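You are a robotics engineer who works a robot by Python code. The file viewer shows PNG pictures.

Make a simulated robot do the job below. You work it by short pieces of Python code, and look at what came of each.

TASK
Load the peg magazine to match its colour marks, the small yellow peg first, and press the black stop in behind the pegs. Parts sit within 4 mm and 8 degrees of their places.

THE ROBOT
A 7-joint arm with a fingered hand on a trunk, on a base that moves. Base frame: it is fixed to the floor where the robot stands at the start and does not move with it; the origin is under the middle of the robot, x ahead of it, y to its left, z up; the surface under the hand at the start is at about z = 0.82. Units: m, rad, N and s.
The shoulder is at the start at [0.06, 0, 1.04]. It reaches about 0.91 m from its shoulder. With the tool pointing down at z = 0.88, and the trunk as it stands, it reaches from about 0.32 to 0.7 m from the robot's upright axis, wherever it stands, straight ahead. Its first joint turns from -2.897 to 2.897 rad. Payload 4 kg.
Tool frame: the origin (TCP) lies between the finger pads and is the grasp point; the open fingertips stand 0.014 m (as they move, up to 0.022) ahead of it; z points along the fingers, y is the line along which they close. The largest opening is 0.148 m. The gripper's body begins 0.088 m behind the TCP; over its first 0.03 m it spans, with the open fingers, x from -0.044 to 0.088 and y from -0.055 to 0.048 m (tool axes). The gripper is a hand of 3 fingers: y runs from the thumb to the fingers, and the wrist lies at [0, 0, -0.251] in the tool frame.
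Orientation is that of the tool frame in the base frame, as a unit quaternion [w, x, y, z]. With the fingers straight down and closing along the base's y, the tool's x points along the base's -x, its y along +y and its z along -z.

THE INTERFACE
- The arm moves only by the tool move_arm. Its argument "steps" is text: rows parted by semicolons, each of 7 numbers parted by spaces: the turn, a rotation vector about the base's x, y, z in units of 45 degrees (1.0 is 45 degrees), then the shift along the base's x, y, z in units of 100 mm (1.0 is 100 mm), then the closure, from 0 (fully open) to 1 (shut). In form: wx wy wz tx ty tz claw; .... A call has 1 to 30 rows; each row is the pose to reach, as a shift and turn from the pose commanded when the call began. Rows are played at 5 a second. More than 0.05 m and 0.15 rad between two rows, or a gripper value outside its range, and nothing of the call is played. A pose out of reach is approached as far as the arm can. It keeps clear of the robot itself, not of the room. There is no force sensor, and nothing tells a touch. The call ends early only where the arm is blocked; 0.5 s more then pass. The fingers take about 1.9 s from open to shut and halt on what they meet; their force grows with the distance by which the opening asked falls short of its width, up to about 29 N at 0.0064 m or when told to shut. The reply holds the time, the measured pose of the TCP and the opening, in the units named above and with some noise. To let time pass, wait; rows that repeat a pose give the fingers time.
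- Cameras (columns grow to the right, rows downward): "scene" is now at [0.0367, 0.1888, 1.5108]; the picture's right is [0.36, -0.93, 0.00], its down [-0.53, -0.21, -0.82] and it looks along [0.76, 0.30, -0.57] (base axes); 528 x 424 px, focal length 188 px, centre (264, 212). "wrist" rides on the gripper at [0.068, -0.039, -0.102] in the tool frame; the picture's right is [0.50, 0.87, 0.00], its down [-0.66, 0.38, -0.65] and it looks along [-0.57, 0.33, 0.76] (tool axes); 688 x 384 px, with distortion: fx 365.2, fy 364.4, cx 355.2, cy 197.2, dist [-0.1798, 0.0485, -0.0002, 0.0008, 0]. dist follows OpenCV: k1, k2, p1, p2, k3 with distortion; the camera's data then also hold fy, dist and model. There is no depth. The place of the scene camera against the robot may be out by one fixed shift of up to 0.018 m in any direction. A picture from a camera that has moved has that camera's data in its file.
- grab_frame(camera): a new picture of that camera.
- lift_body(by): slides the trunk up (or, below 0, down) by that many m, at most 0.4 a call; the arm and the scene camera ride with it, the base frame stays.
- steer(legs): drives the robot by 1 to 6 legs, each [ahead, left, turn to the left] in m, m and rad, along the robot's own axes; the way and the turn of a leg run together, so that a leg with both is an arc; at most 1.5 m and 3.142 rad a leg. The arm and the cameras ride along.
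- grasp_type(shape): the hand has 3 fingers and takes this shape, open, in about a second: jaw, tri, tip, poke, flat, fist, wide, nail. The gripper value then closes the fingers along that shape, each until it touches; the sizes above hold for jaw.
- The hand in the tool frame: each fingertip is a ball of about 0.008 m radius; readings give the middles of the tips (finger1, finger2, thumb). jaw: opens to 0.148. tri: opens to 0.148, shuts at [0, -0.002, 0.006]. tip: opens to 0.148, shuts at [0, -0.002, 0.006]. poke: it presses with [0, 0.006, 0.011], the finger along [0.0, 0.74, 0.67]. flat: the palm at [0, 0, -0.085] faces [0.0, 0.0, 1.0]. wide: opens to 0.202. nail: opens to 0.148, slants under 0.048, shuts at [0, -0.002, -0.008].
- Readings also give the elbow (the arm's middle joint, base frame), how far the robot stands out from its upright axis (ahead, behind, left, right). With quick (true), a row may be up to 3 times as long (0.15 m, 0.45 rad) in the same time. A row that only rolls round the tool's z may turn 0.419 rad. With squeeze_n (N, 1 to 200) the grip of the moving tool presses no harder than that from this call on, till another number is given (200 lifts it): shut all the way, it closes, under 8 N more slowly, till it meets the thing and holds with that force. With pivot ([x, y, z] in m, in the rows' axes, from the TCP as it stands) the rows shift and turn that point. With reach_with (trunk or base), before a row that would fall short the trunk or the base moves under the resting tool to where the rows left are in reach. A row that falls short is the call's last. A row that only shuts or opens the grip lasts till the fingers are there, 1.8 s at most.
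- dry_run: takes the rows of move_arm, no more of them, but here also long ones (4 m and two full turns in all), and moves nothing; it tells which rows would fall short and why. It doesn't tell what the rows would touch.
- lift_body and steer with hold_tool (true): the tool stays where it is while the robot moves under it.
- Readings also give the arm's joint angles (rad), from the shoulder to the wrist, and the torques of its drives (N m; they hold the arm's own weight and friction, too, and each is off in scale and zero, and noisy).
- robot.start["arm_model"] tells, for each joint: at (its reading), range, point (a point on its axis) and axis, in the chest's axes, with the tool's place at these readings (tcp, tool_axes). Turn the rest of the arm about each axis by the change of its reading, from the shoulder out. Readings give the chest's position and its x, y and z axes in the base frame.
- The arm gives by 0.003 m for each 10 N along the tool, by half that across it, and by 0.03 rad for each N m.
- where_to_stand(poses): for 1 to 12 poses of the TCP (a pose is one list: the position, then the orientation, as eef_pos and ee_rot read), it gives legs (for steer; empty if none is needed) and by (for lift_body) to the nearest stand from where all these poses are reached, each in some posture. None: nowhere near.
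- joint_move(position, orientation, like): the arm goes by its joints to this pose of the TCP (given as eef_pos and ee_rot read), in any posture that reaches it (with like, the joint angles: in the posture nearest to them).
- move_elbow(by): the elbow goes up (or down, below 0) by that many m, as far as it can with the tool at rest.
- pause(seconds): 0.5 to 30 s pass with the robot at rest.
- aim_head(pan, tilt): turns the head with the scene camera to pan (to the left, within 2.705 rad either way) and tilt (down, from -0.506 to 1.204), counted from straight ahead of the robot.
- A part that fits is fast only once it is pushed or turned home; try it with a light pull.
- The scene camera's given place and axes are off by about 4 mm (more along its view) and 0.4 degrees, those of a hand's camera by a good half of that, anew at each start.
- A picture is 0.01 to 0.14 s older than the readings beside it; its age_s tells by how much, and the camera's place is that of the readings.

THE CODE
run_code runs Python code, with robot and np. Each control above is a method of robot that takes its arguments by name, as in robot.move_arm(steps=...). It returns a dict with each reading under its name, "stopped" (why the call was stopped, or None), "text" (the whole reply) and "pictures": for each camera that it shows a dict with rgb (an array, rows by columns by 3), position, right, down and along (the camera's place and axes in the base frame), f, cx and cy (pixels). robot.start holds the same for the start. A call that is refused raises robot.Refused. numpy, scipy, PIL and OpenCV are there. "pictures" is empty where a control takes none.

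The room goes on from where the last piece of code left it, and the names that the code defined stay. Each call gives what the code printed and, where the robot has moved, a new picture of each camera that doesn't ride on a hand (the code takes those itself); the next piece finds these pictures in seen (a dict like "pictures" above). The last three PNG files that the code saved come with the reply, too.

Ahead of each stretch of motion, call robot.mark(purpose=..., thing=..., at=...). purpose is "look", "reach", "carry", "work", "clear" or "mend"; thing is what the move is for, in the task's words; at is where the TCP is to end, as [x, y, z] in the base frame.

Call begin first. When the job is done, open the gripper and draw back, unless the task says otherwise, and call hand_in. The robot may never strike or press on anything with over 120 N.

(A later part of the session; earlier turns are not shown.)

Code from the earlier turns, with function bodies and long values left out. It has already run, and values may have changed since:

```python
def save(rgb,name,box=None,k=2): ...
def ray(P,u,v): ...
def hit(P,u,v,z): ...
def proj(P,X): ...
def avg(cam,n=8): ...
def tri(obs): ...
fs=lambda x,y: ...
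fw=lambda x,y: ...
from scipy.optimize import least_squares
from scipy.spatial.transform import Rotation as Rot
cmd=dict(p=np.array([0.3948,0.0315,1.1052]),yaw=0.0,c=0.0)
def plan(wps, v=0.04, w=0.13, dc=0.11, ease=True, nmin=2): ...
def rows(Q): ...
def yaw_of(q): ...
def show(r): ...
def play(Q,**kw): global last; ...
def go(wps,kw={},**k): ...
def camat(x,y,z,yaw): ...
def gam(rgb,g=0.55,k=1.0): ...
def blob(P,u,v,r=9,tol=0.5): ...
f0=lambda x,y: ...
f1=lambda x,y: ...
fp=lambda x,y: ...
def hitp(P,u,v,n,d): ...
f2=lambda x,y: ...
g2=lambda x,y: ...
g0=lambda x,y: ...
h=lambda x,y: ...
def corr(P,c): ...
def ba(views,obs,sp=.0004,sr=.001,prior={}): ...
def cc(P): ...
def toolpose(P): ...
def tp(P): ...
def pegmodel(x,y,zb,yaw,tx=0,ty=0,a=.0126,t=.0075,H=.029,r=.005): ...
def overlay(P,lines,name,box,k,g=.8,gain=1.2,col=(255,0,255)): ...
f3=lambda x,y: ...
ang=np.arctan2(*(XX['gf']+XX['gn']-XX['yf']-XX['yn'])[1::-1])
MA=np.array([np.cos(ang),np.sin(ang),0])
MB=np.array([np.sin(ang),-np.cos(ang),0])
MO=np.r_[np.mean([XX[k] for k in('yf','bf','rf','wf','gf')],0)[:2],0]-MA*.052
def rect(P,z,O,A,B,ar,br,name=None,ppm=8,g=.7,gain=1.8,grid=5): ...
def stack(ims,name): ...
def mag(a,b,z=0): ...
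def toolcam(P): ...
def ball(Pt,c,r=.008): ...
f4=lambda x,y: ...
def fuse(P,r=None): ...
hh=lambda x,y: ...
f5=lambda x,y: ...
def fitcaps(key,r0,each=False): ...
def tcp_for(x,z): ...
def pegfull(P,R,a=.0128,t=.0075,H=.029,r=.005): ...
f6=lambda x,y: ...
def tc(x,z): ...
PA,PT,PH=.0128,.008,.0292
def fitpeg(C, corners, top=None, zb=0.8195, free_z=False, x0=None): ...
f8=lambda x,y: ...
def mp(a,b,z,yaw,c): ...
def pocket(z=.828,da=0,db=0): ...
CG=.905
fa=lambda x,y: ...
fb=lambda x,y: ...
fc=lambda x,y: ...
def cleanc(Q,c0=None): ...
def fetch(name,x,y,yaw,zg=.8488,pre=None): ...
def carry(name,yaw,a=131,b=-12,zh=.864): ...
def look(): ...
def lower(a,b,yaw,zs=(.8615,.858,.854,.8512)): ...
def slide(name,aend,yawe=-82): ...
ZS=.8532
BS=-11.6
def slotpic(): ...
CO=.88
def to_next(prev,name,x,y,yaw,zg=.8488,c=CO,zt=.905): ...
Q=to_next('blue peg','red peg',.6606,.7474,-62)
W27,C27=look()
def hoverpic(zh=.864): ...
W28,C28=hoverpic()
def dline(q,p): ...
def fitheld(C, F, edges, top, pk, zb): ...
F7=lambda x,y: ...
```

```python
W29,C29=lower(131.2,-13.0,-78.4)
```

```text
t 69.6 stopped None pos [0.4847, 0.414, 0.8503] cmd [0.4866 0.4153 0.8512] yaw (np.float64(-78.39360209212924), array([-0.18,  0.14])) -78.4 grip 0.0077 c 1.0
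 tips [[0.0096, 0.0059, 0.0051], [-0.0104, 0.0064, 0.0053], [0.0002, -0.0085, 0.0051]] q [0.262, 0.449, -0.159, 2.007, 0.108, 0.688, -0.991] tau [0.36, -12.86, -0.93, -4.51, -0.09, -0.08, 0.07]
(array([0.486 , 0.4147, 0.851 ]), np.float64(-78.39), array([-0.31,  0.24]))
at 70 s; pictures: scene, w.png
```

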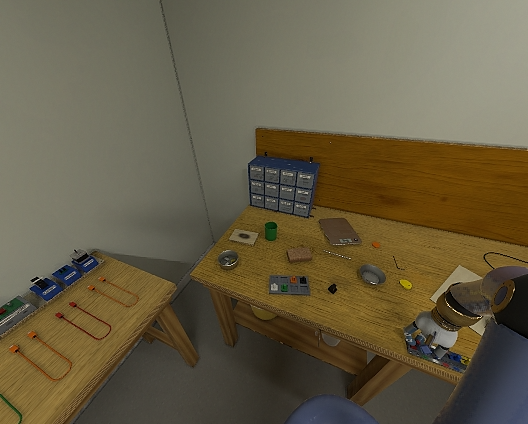

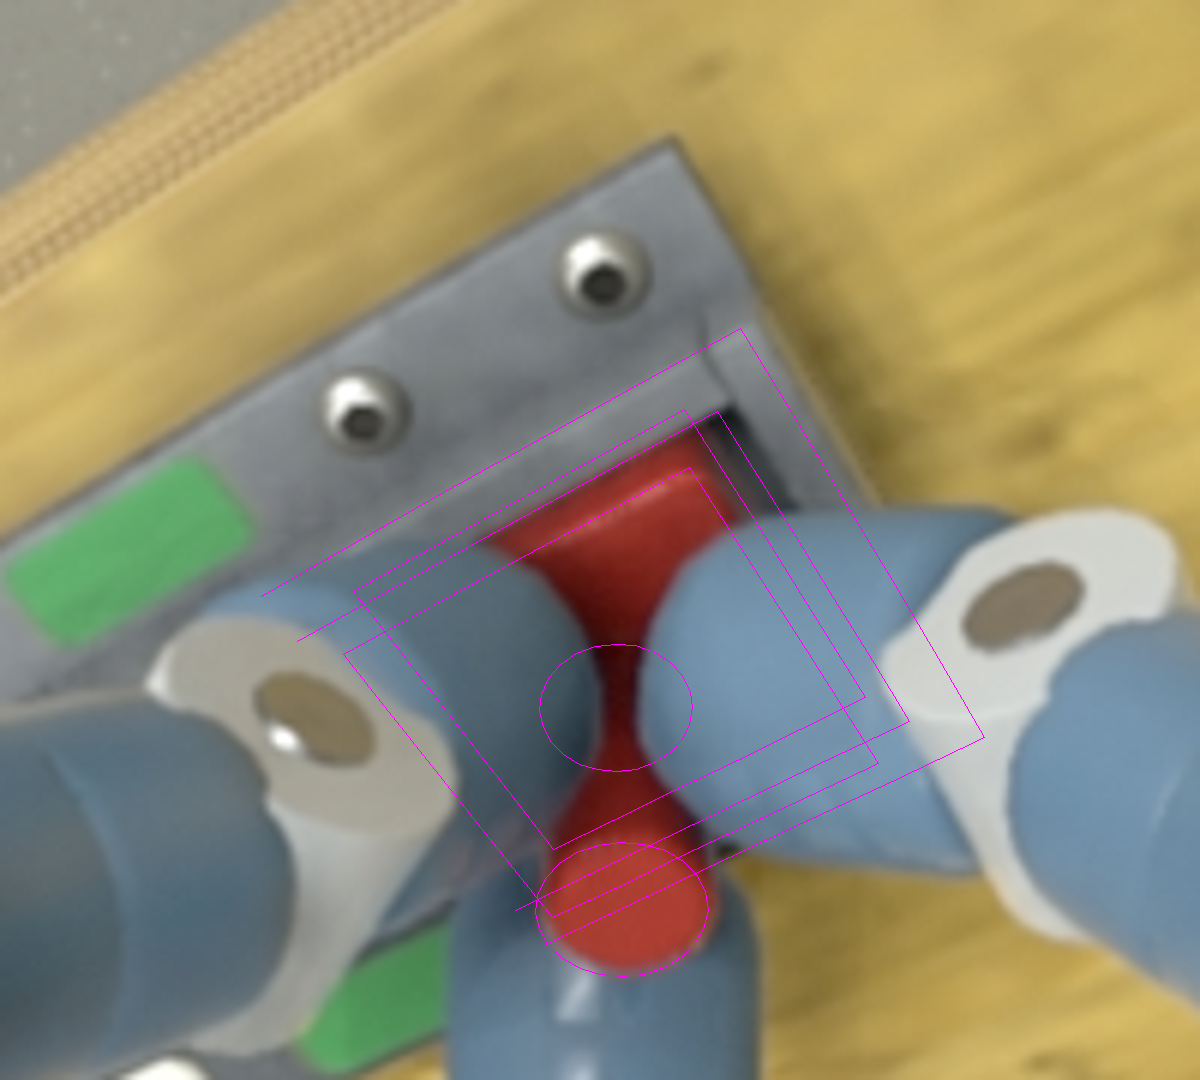

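```python
def slide(name,aend,yawe=-77):
    d=cmd['p']-MO;a=d@MA*1000;b=d@MB*1000;z=cmd['p'][2];y0=cmd['yaw']
    robot.mark(purpose='work',thing=name,at=list(mag(aend,BS,ZS)))
    Q=[(*cmd['p'],y0,CG),mp(a,(b+BS)/2,z+.001,(y0+yawe)/2,CG),mp(a-1.5,BS,ZS,yawe,CG),mp(a-4.5,BS,ZS,yawe,CG),mp(a-8.5,BS,ZS,yawe,CG),mp(a-13.5,BS,ZS,yawe,CG),mp(a-20,BS,ZS,yawe,CG)]
    a0=a-20;L=a0-(aend+8);n=max(1,int(np.ceil(L/13)))
    if L>2: Q+=[mp(a0-L*(i+1)/n,BS,ZS,yawe,CG) for i in range(n)]
    Q+=[mp(aend+3,BS,ZS,yawe,CG),mp(aend,BS,ZS,yawe,CG)]
    play(Q);return slotpic()
W30,C30=slide('red peg',50.4)
```

```text
t 73.4 stopped None pos [0.462, 0.3378, 0.8515] cmd [0.4643 0.3377 0.8532] yaw (np.float64(-77.0871442715019), array([-0.25,  0.05])) -77.0 grip 0.0141 c 0.905
 tips [[0.0125, 0.0067, 0.0062], [-0.0134, 0.008, 0.006], [0.0002, -0.0141, 0.0047]] q [0.436, 0.531, -0.157, 1.855, 0.117, 0.761, -1.18] tau [0.36, -14.24, -1.3, -5.08, -0.17, -0.16, 0.07]
(array([0.4631, 0.3375, 0.8525]), np.float64(-77.04), array([-0.21,  0.15]))
at 73 s; pictures: scene, w.png
```

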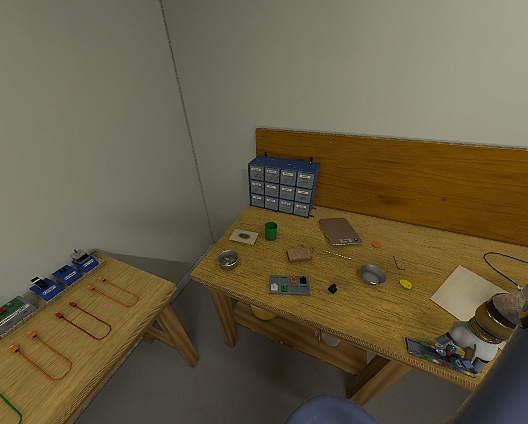

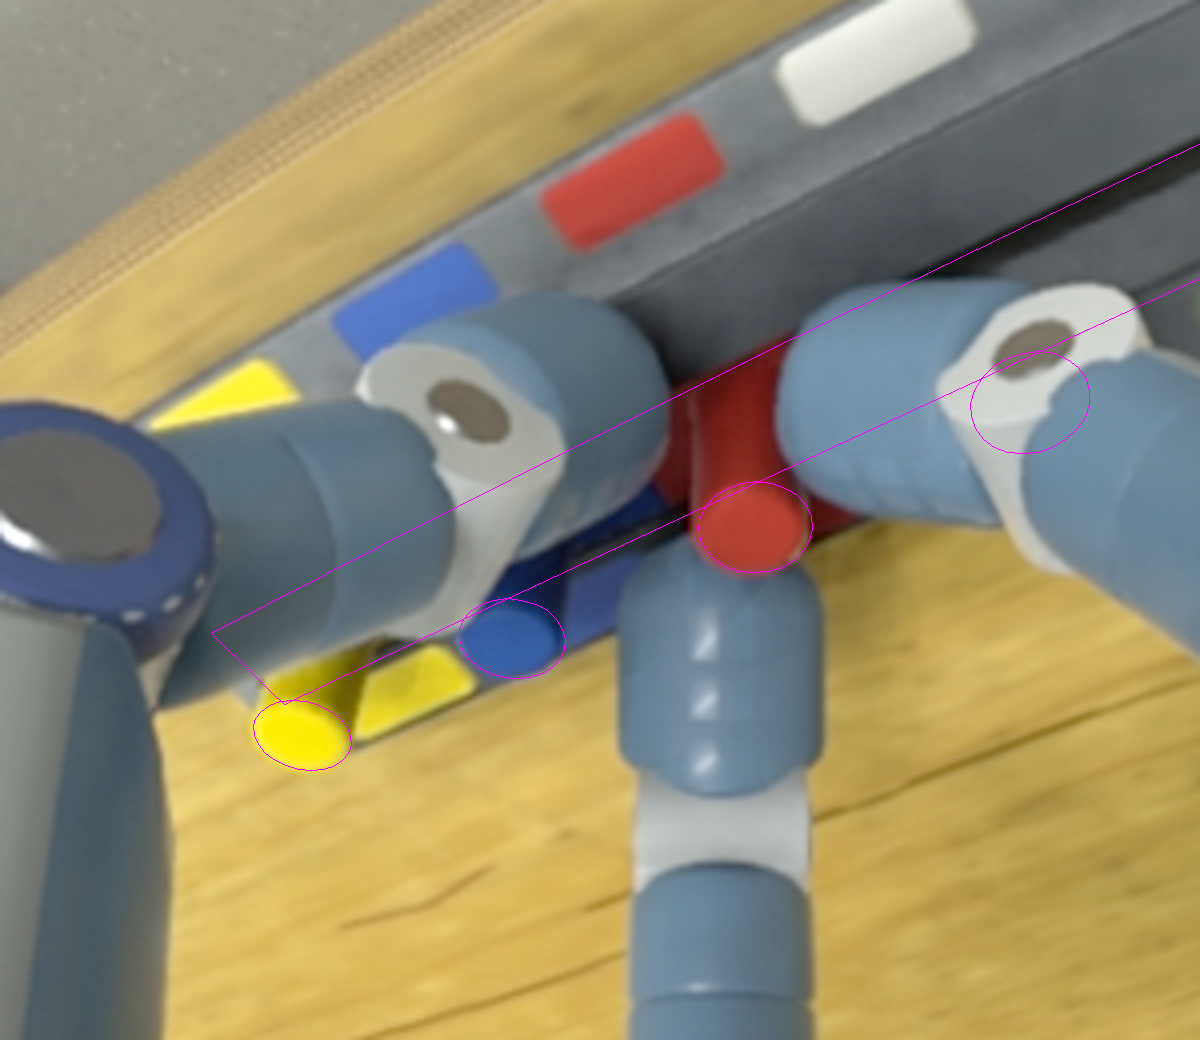

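```python
Q=to_next('red peg','white peg',.6578,.8683,-61)
r=fetch('white peg',.6578,.8683,-61,pre=Q)
W31,C31=look();print(tp(W31))
overlay(C31,pegmodel(.6575,.8683,.822,-.4,a=PA,t=PT,H=PH),'w.png',(230,60,490,260),4,g=.8,gain=1.2)
```

```text
t 79.4 stopped None pos [0.6559, 0.868, 0.8481] cmd [0.6578 0.8683 0.8488] yaw (np.float64(-61.18103123563412), array([-0.28,  0.43])) -61.0 grip 0.0067 c 1.0
 tips [[0.0096, 0.0046, 0.0059], [-0.0101, 0.0043, 0.0057], [0.0, -0.012, 0.0064]] q [-0.62, 0.709, 0.077, 1.532, -0.072, 0.901, -0.079] tau [0.56, -16.74, 0.05, -5.63, -0.05, -0.01, 0.03]
(array([0.6569, 0.8684, 0.8487]), np.float64(-61.3), array([-0.23,  0.2 ]))
at 79 s; pictures: scene, w.png
```

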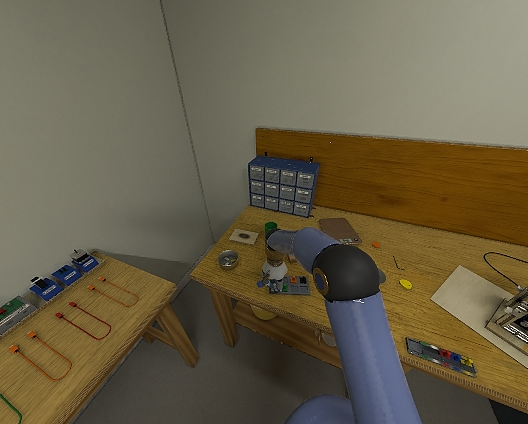

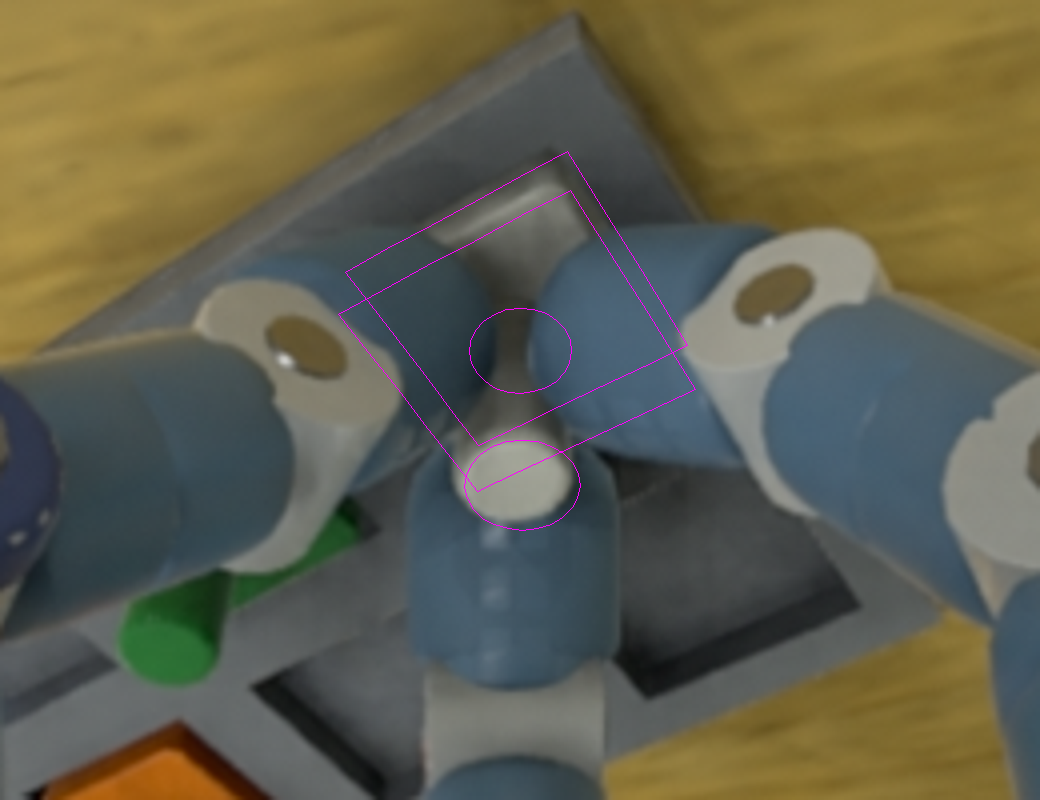

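```python
carry('white peg',-77.8,a=131.8,b=-11.2)
W32,C32=hoverpic()
```

```text
t 83.7 stopped None pos [0.4883, 0.4172, 0.8639] cmd [0.4885 0.4154 0.864 ] yaw (np.float64(-77.90986462466243), array([-0.07, -0.09])) -77.8 grip 0.0071 c 1.0
 tips [[0.0096, 0.0046, 0.0059], [-0.0101, 0.0043, 0.0057], [0.0008, -0.0111, 0.0038]] q [0.284, 0.424, -0.126, 1.991, 0.082, 0.731, -0.97] tau [0.43, -13.2, -1.19, -4.66, -0.16, -0.1, 0.07]
(array([0.4885, 0.4161, 0.8639]), np.float64(-77.84), array([-0.07, -0.13]))
at 84 s; pictures: scene, w.png
```

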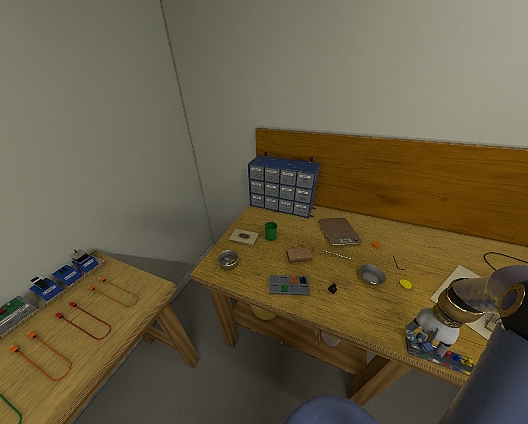

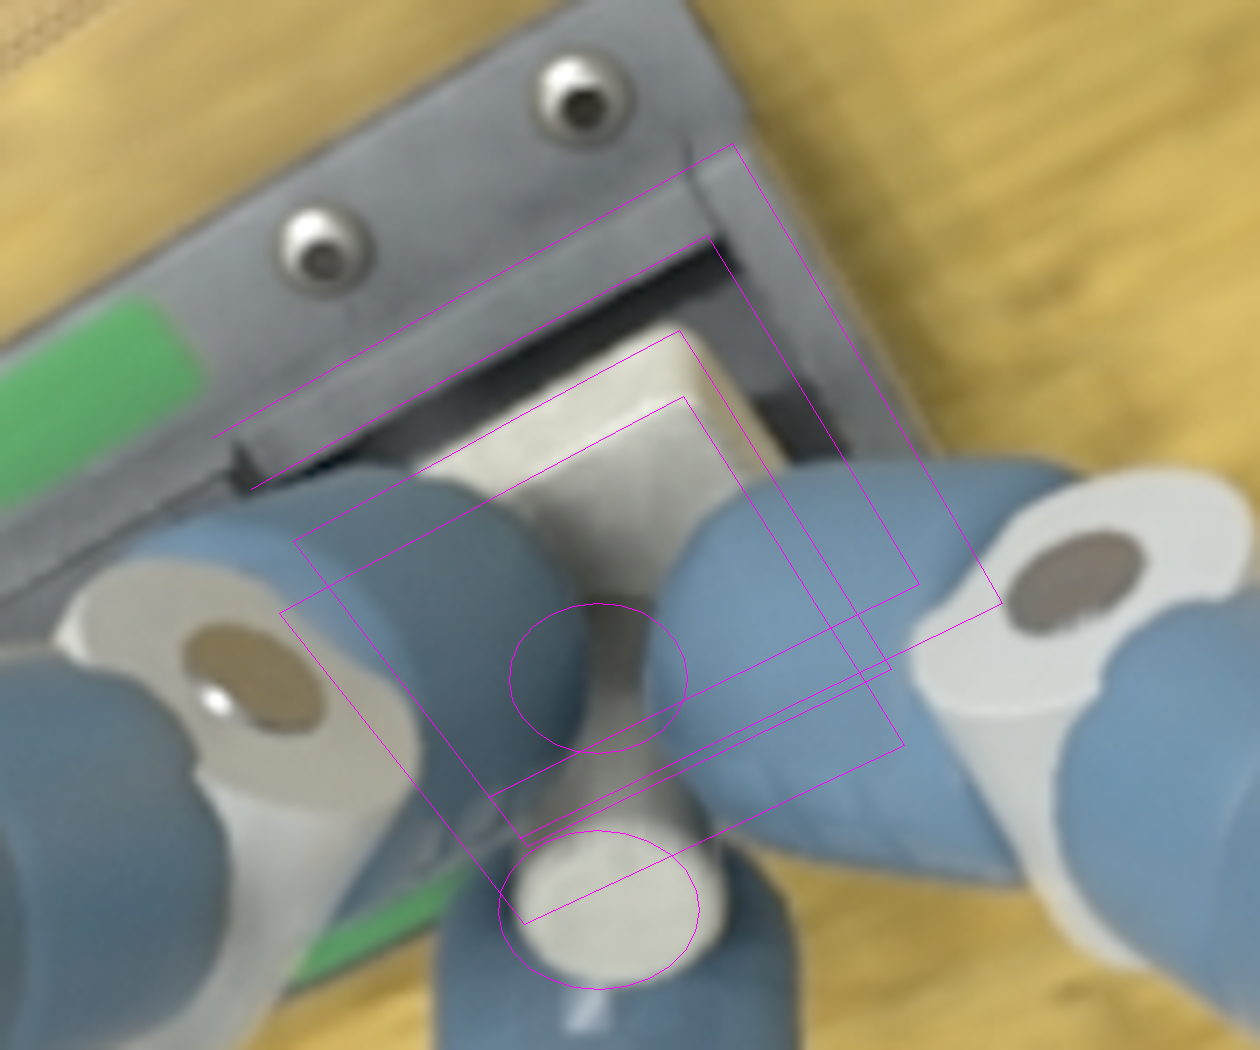

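```python
p,da,db=fitheld(C32,F7,dict(bn=[(440,458),(655,327)],tn=[(520,490),(660,408)],bb=[(712,350),(780,458)],tb=[(712,415),(745,470)]),(620,902),dict(n=[(280,478),(700,247)],b=[(728,250),(845,448)]),.864-.0272)
ea,eb=131.2-(p[0]-da),-12-(p[1]-db);print(ea,eb,-p[3])
if abs(ea)<2.5 and abs(eb)<2 and abs(p[3])<4:
    W33,C33=lower(131.8+ea,-11.2+eb,-77.8-.8*p[3])
```

```text
pocket offset a,b [0.48 0.31] [-0.2  0.2 -0.2  0.2]
foot a,b rel pocket frame 131.77 -12.74 dz -0.26 yaw 1.7 tilt about a,b [2.1 0.6] [ 0.1 -1.7  1.5  0.8 -0.9  0.5 -0.4  0.8  0.3  0.7 -0.4  0.5  0.2]
-0.5748544751407678 0.7366621396462225 -1.7040816819446718
t 84.8 stopped None pos [0.4873, 0.4145, 0.8513] cmd [0.4891 0.4146 0.8512] yaw (np.float64(-79.12696111168994), array([-0.07, -0.09])) -79.16326534555573 grip 0.0071 c 1.0
 tips [[0.0096, 0.0046, 0.0059], [-0.0101, 0.0043, 0.0057], [0.0008, -0.0111, 0.0038]] q [0.286, 0.452, -0.127, 1.997, 0.089, 0.696, -0.958] tau [0.78, -12.95, -0.75, -4.49, -0.06, -0.08, 0.02]
(array([0.4883, 0.4147, 0.8512]), np.float64(-79.15), array([ 0.03, -0.  ]))
at 85 s; pictures: scene, w.png
```

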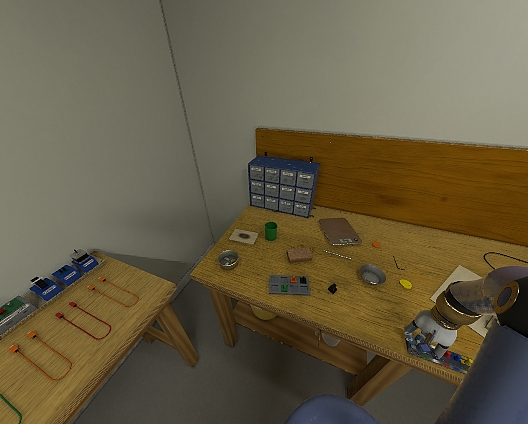

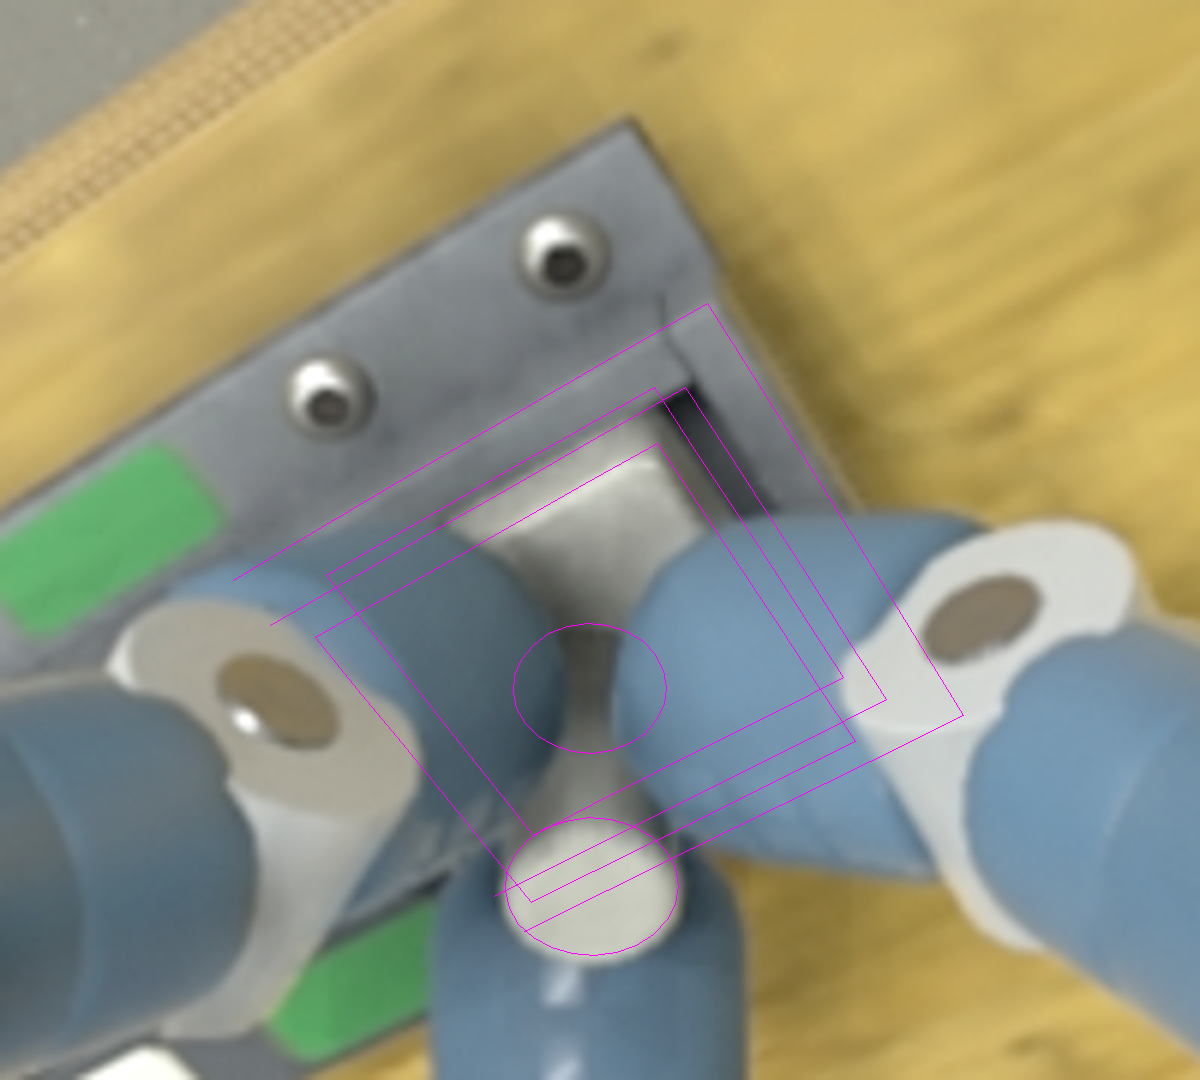

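```python
W34,C34=slide('white peg',76.6)
```

```text
t 88.3 stopped None pos [0.471, 0.3617, 0.8525] cmd [0.472  0.3627 0.8532] yaw (np.float64(-77.0869254397928), array([ 0., -0.])) -77.0 grip 0.0141 c 0.905
 tips [[0.0135, 0.0067, 0.0059], [-0.0133, 0.0058, 0.0061], [0.0, -0.0145, 0.0055]] q [0.38, 0.503, -0.159, 1.904, 0.115, 0.744, -1.131] tau [0.97, -13.46, -1.05, -5.17, -0.05, -0.12, 0.01]
(array([0.4716, 0.3622, 0.8528]), np.float64(-77.1), array([-0.06, -0.03]))
at 88 s; pictures: scene, w.png
```

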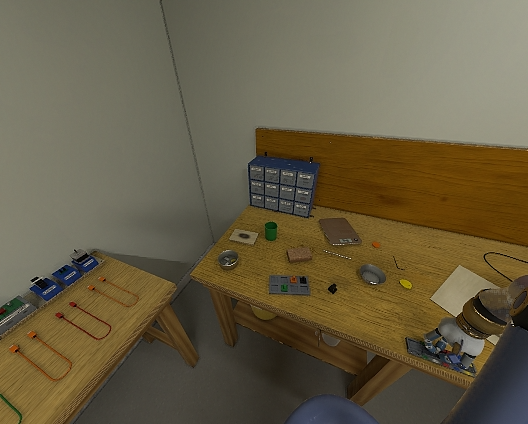

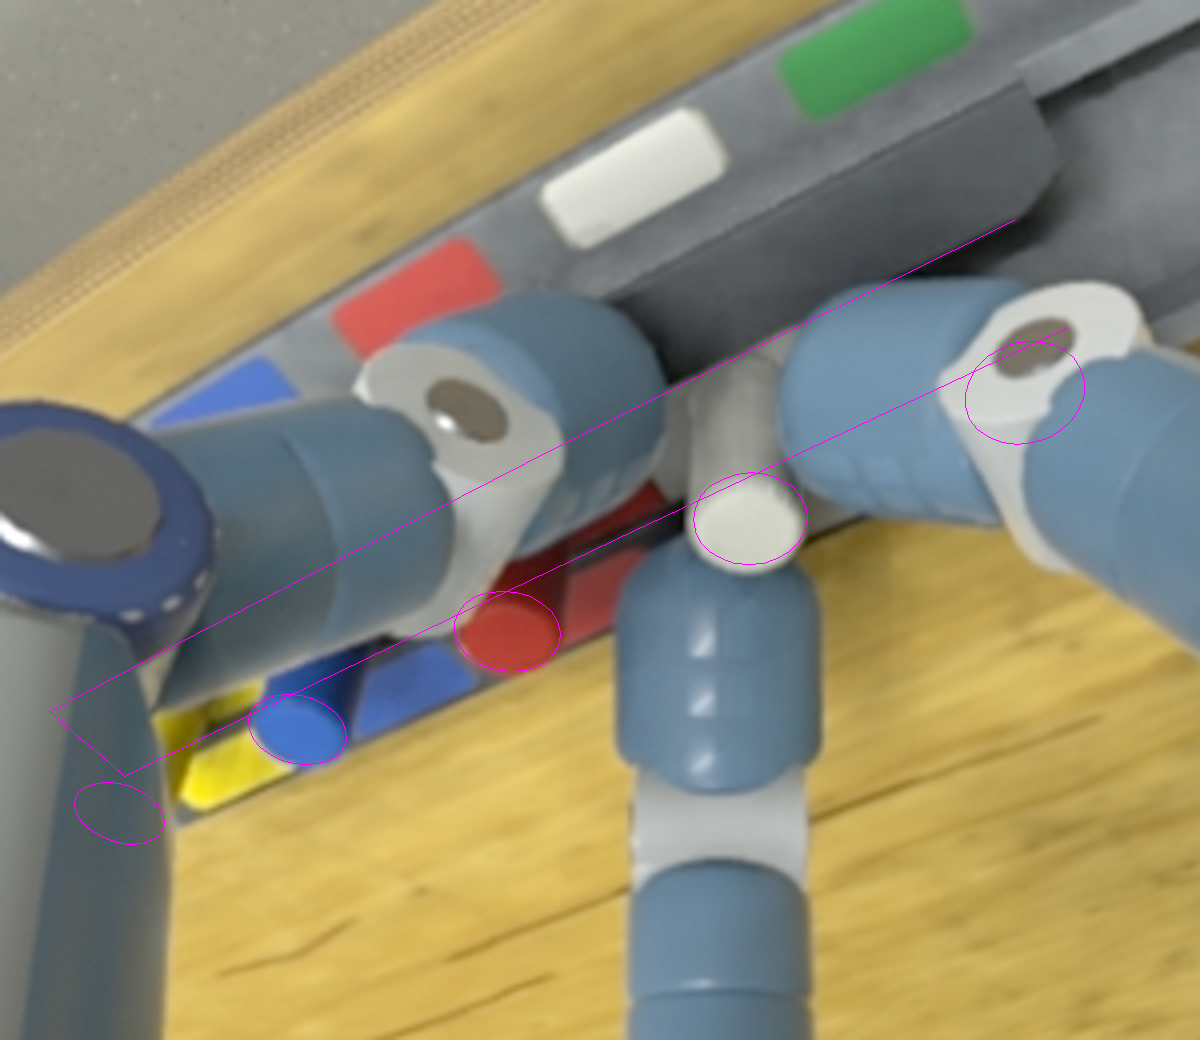

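```python
Q=to_next('white peg','green peg',.658,.8278,-60)
r=fetch('green peg',.658,.8278,-60,pre=Q)
W35,C35=look();print(tp(W35))
overlay(C35,pegmodel(.6578,.8276,.822,1.3,a=PA,t=PT,H=PH),'w.png',(230,60,490,260),4,g=.7,gain=1.3)
save(gam(W35['rgb'],.8,1.1),'w2.png',None,2)
```

```text
t 93.8 stopped None pos [0.6572, 0.8292, 0.8484] cmd [0.658  0.8278 0.8488] yaw (np.float64(-60.0011921020432), array([0.02, 0.26])) -60.0 grip 0.0077 c 1.0
 tips [[0.009, 0.0053, 0.0064], [-0.0112, 0.0066, 0.0051], [0.0002, -0.011, 0.0049]] q [-0.524, 0.682, 0.103, 1.587, -0.089, 0.88, -0.162] tau [0.55, -16.14, 0.25, -5.59, -0.09, -0.04, 0.03]
(array([0.6574, 0.8282, 0.8484]), np.float64(-59.95), array([0.02, 0.14]))
at 94 s; pictures: scene, w.png, w2.png
```

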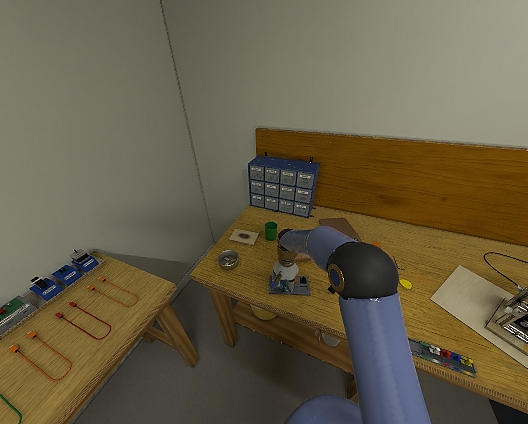

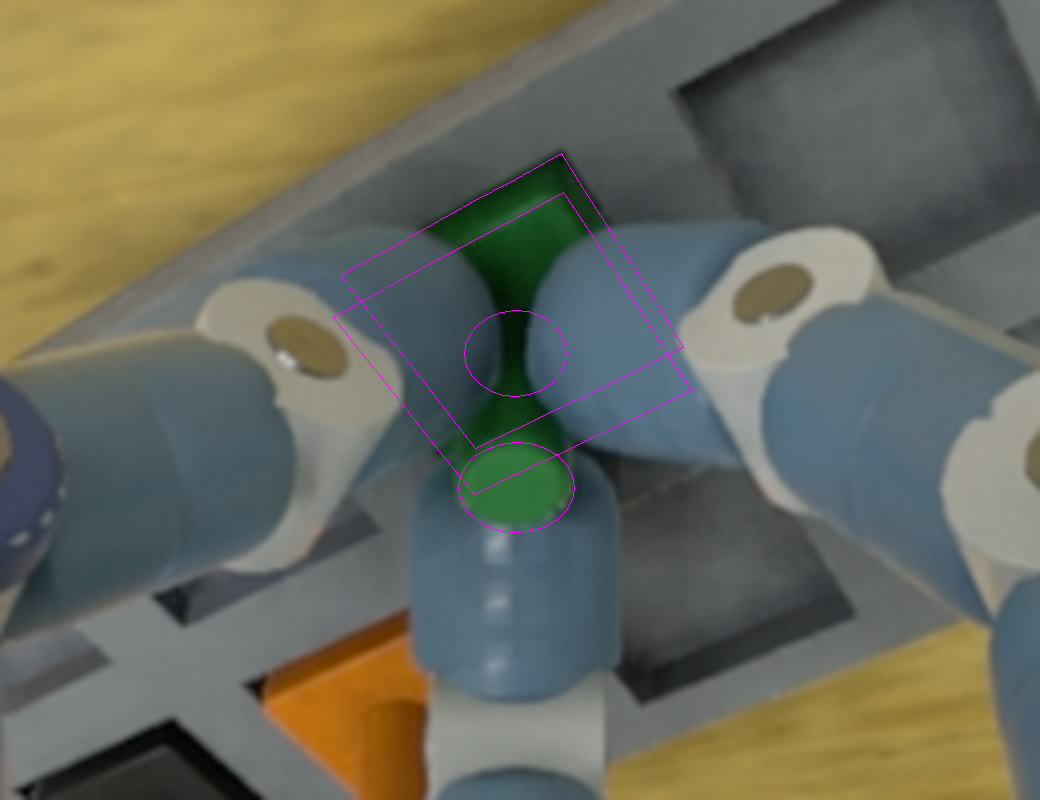

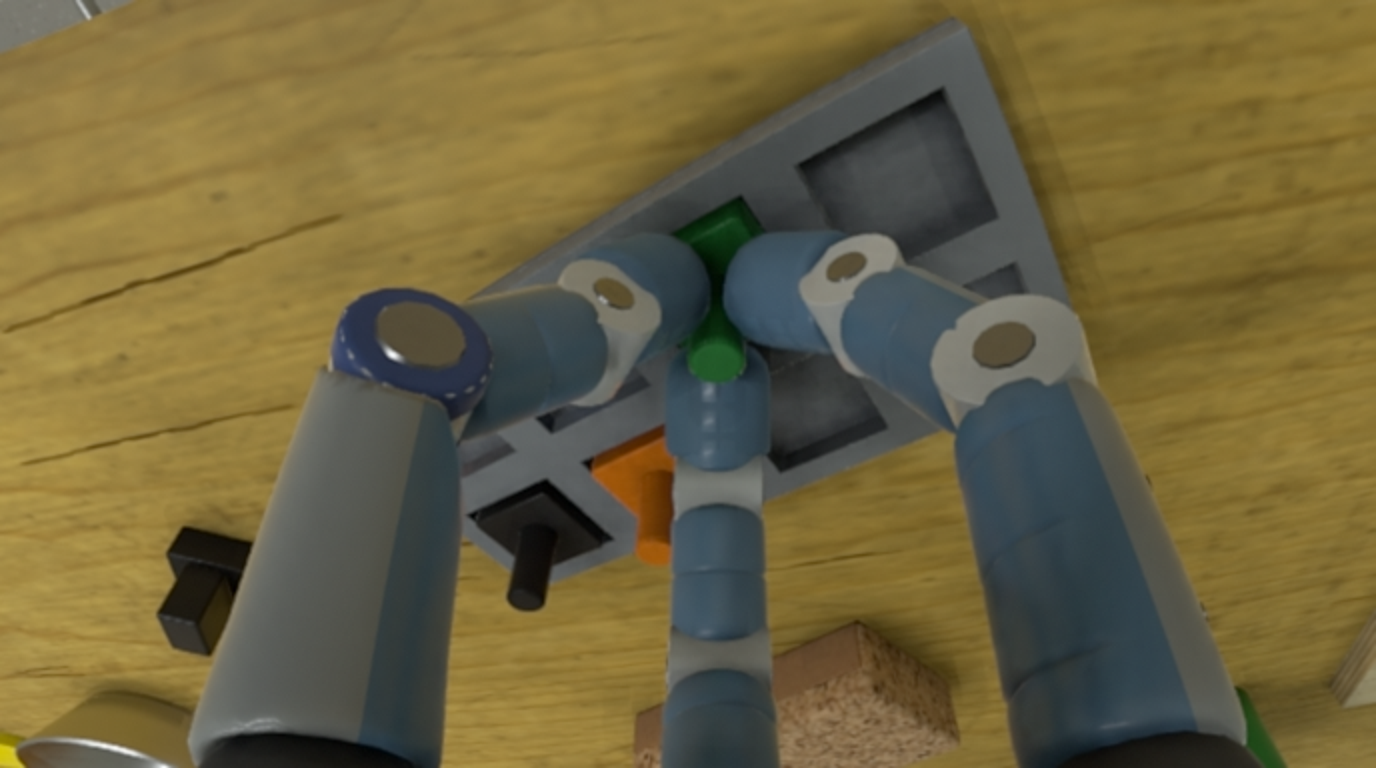

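```python
carry('green peg',-78.6,a=131.4,b=-11.3)
W36,C36=hoverpic()
```

```text
t 97.9 stopped None pos [0.4855, 0.4143, 0.8658] cmd [0.4883 0.415  0.864 ] yaw (np.float64(-78.55467914999365), array([-0.09,  0.07])) -78.6 grip 0.0078 c 1.0
 tips [[0.0094, 0.0039, 0.0062], [-0.0112, 0.0066, 0.0051], [0.0002, -0.011, 0.0049]] q [0.283, 0.421, -0.134, 1.991, 0.084, 0.731, -0.967] tau [0.15, -12.79, -1.03, -4.82, -0.13, -0.09, 0.07]
(array([0.4872, 0.4143, 0.8648]), np.float64(-78.52), array([-0.1 ,  0.09]))
at 98 s; pictures: scene, w.png
```

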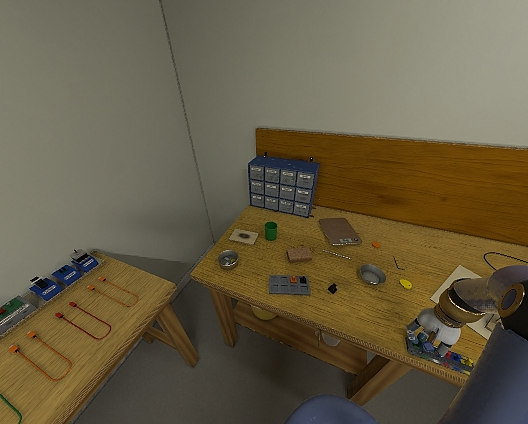

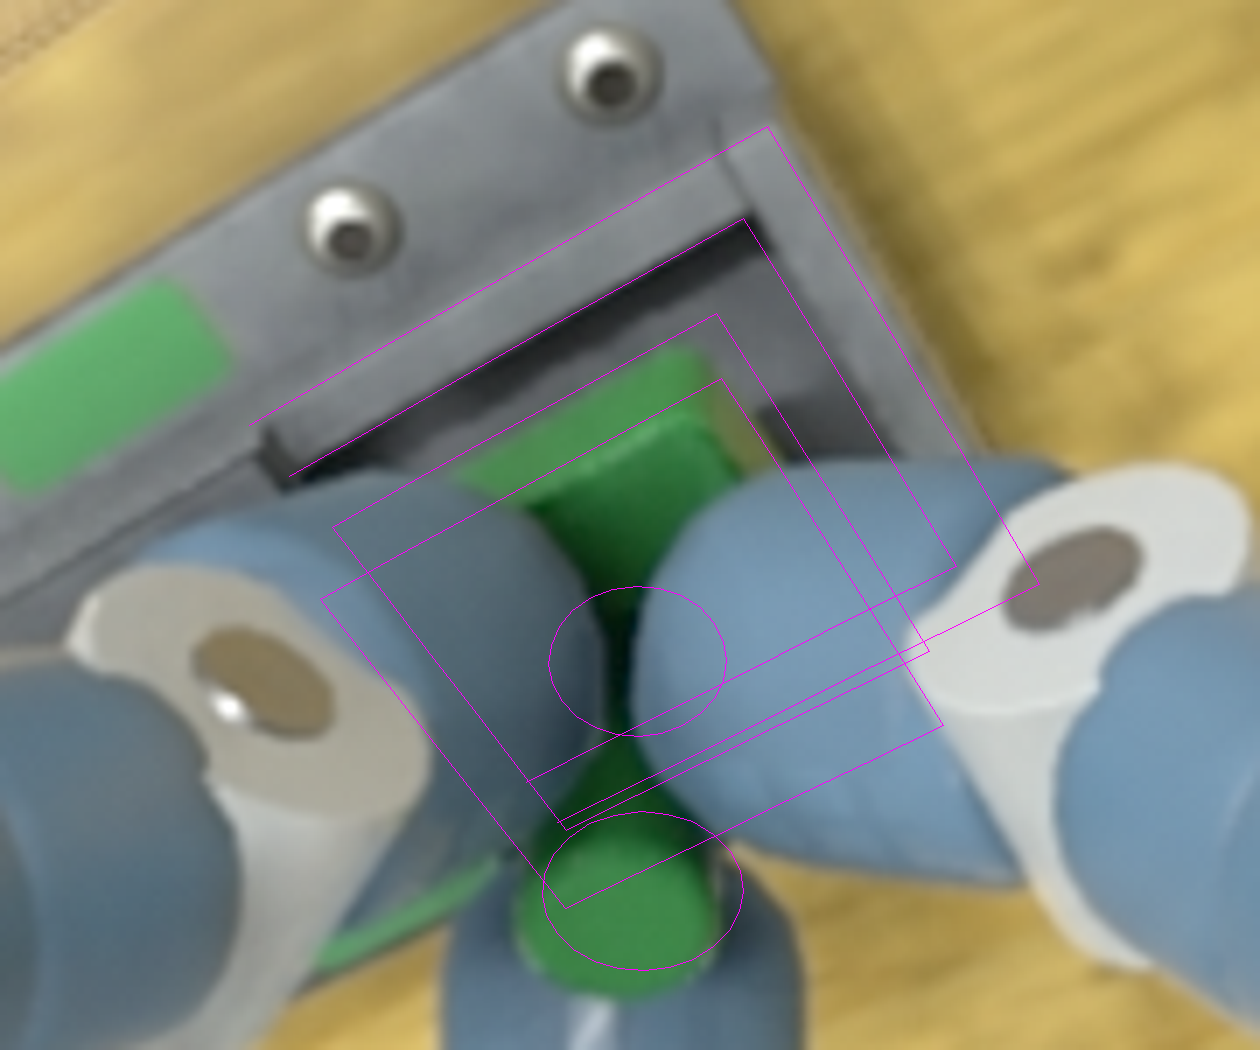

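```python
p,da,db=fitheld(C36,F7,dict(bn=[(475,462),(665,349)],tn=[(550,488),(675,416)],bb=[(722,372),(778,456)],tb=[(712,425),(745,472)]),(620,915),dict(n=[(320,461),(735,223)],b=[(765,232),(898,450)]),.864-.0272)
ea,eb=131.2-(p[0]-da),-12-(p[1]-db);print(ea,eb,-p[3])
if abs(ea)<3.5 and abs(eb)<2 and abs(p[3])<4:
    W37,C37=lower(131.4+ea,-11.3+eb,-78.6-.8*p[3])
```

```text
pocket offset a,b [0.66 0.04] [ 0.2 -0.1 -0.   0. ]
foot a,b rel pocket frame 129.32 -11.52 dz 0.06 yaw 1.8 tilt about a,b [0.6 1.5] [ 0.2 -0.5  0.3  0.1 -0.3  0.3 -0.2 -0.1  0.2 -0.   0.1  0.2  0.4]
1.881003939154681 -0.4848992894730184 -1.7903376693425719
t 99.0 stopped None pos [0.4874, 0.4161, 0.8506] cmd [0.4884 0.4169 0.8512] yaw (np.float64(-79.93430938506884), array([-0.25,  0.06])) -80.03227013547405 grip 0.0077 c 1.0
 tips [[0.0094, 0.0039, 0.0062], [-0.0099, 0.0056, 0.0047], [0.0002, -0.011, 0.0049]] q [0.276, 0.447, -0.134, 2.005, 0.093, 0.691, -0.941] tau [0.48, -13.19, -0.8, -4.62, -0.06, -0.03, 0.04]
(array([0.488 , 0.4169, 0.8509]), np.float64(-80.02), array([-0.12,  0.09]))
at 99 s; pictures: scene, w.png
```

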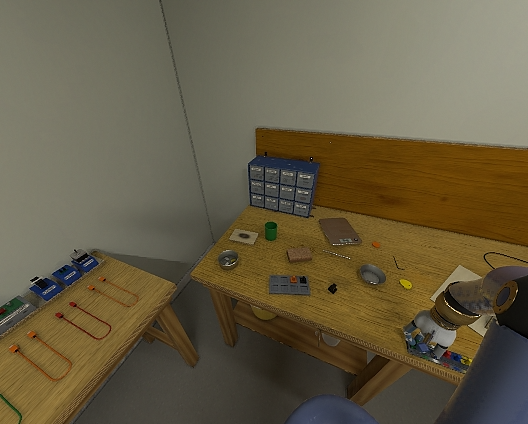

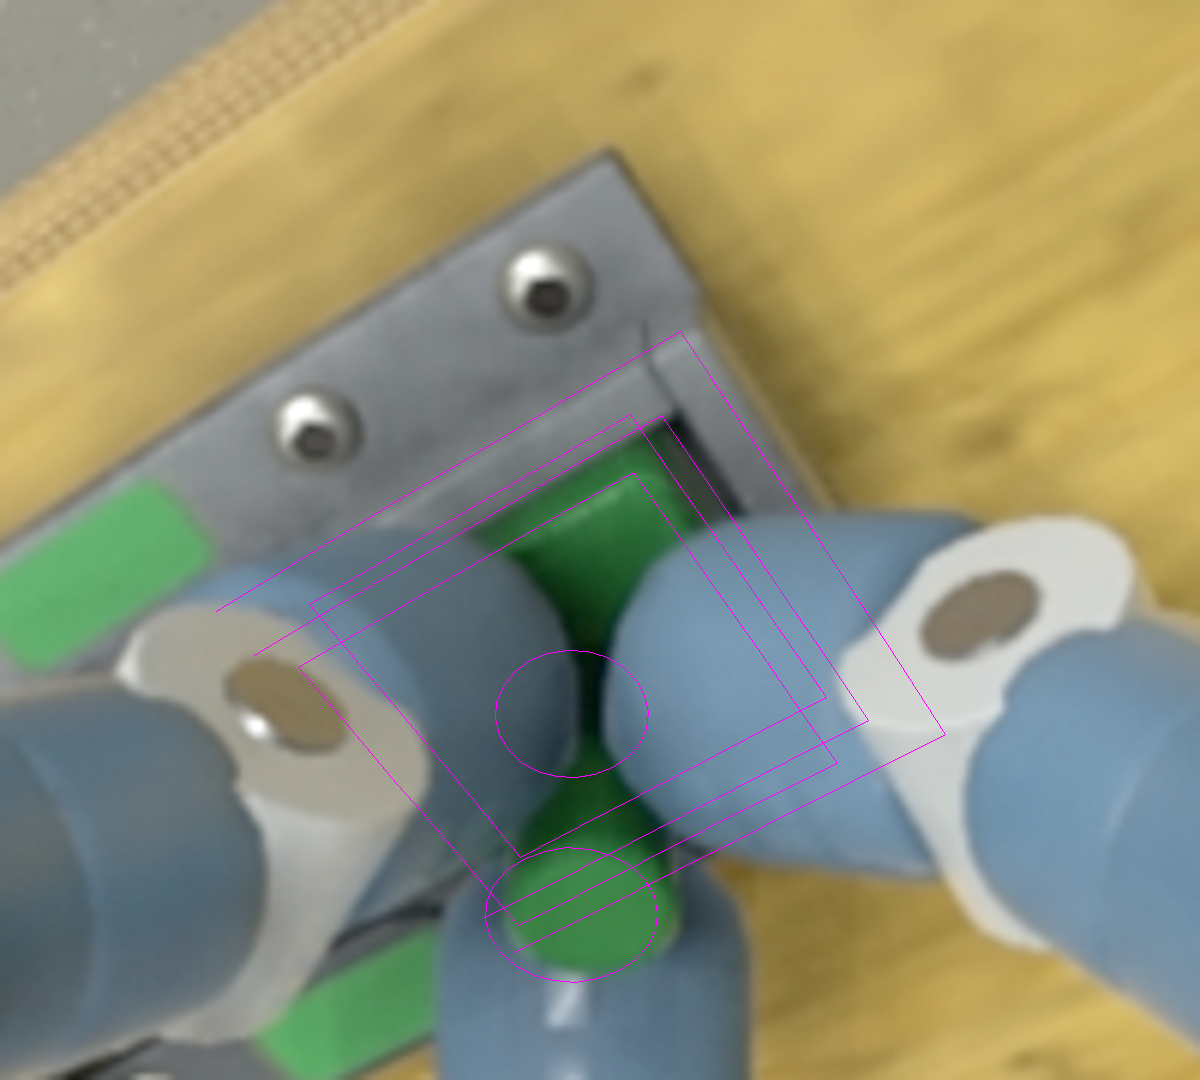

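```python
W38,C38=slide('green peg',102.5)
save(gam(W35['rgb'],.5,2.0),'w2.png',(70,250,140,340),12)
save(gam(W38['rgb'],.7,1.3),'w3.png',(330,10,500,150),7)
```

```text
t 101.8 stopped None pos [0.4789, 0.3872, 0.8536] cmd [0.4796 0.3875 0.8532] yaw (np.float64(-77.24822636159647), array([-0.25,  0.05])) -77.0 grip 0.0139 c 0.905
 tips [[0.0131, 0.0076, 0.0056], [-0.0135, 0.0067, 0.006], [0.0, -0.0152, 0.0062]] q [0.353, 0.471, -0.126, 1.953, 0.089, 0.719, -1.056] tau [0.19, -13.69, -1.09, -4.73, -0.18, -0.12, 0.08]
(array([0.4792, 0.3875, 0.8535]), np.float64(-77.08), array([-0.17,  0.02]))
at 102 s; pictures: scene, w.png, w2.png, w3.png
```

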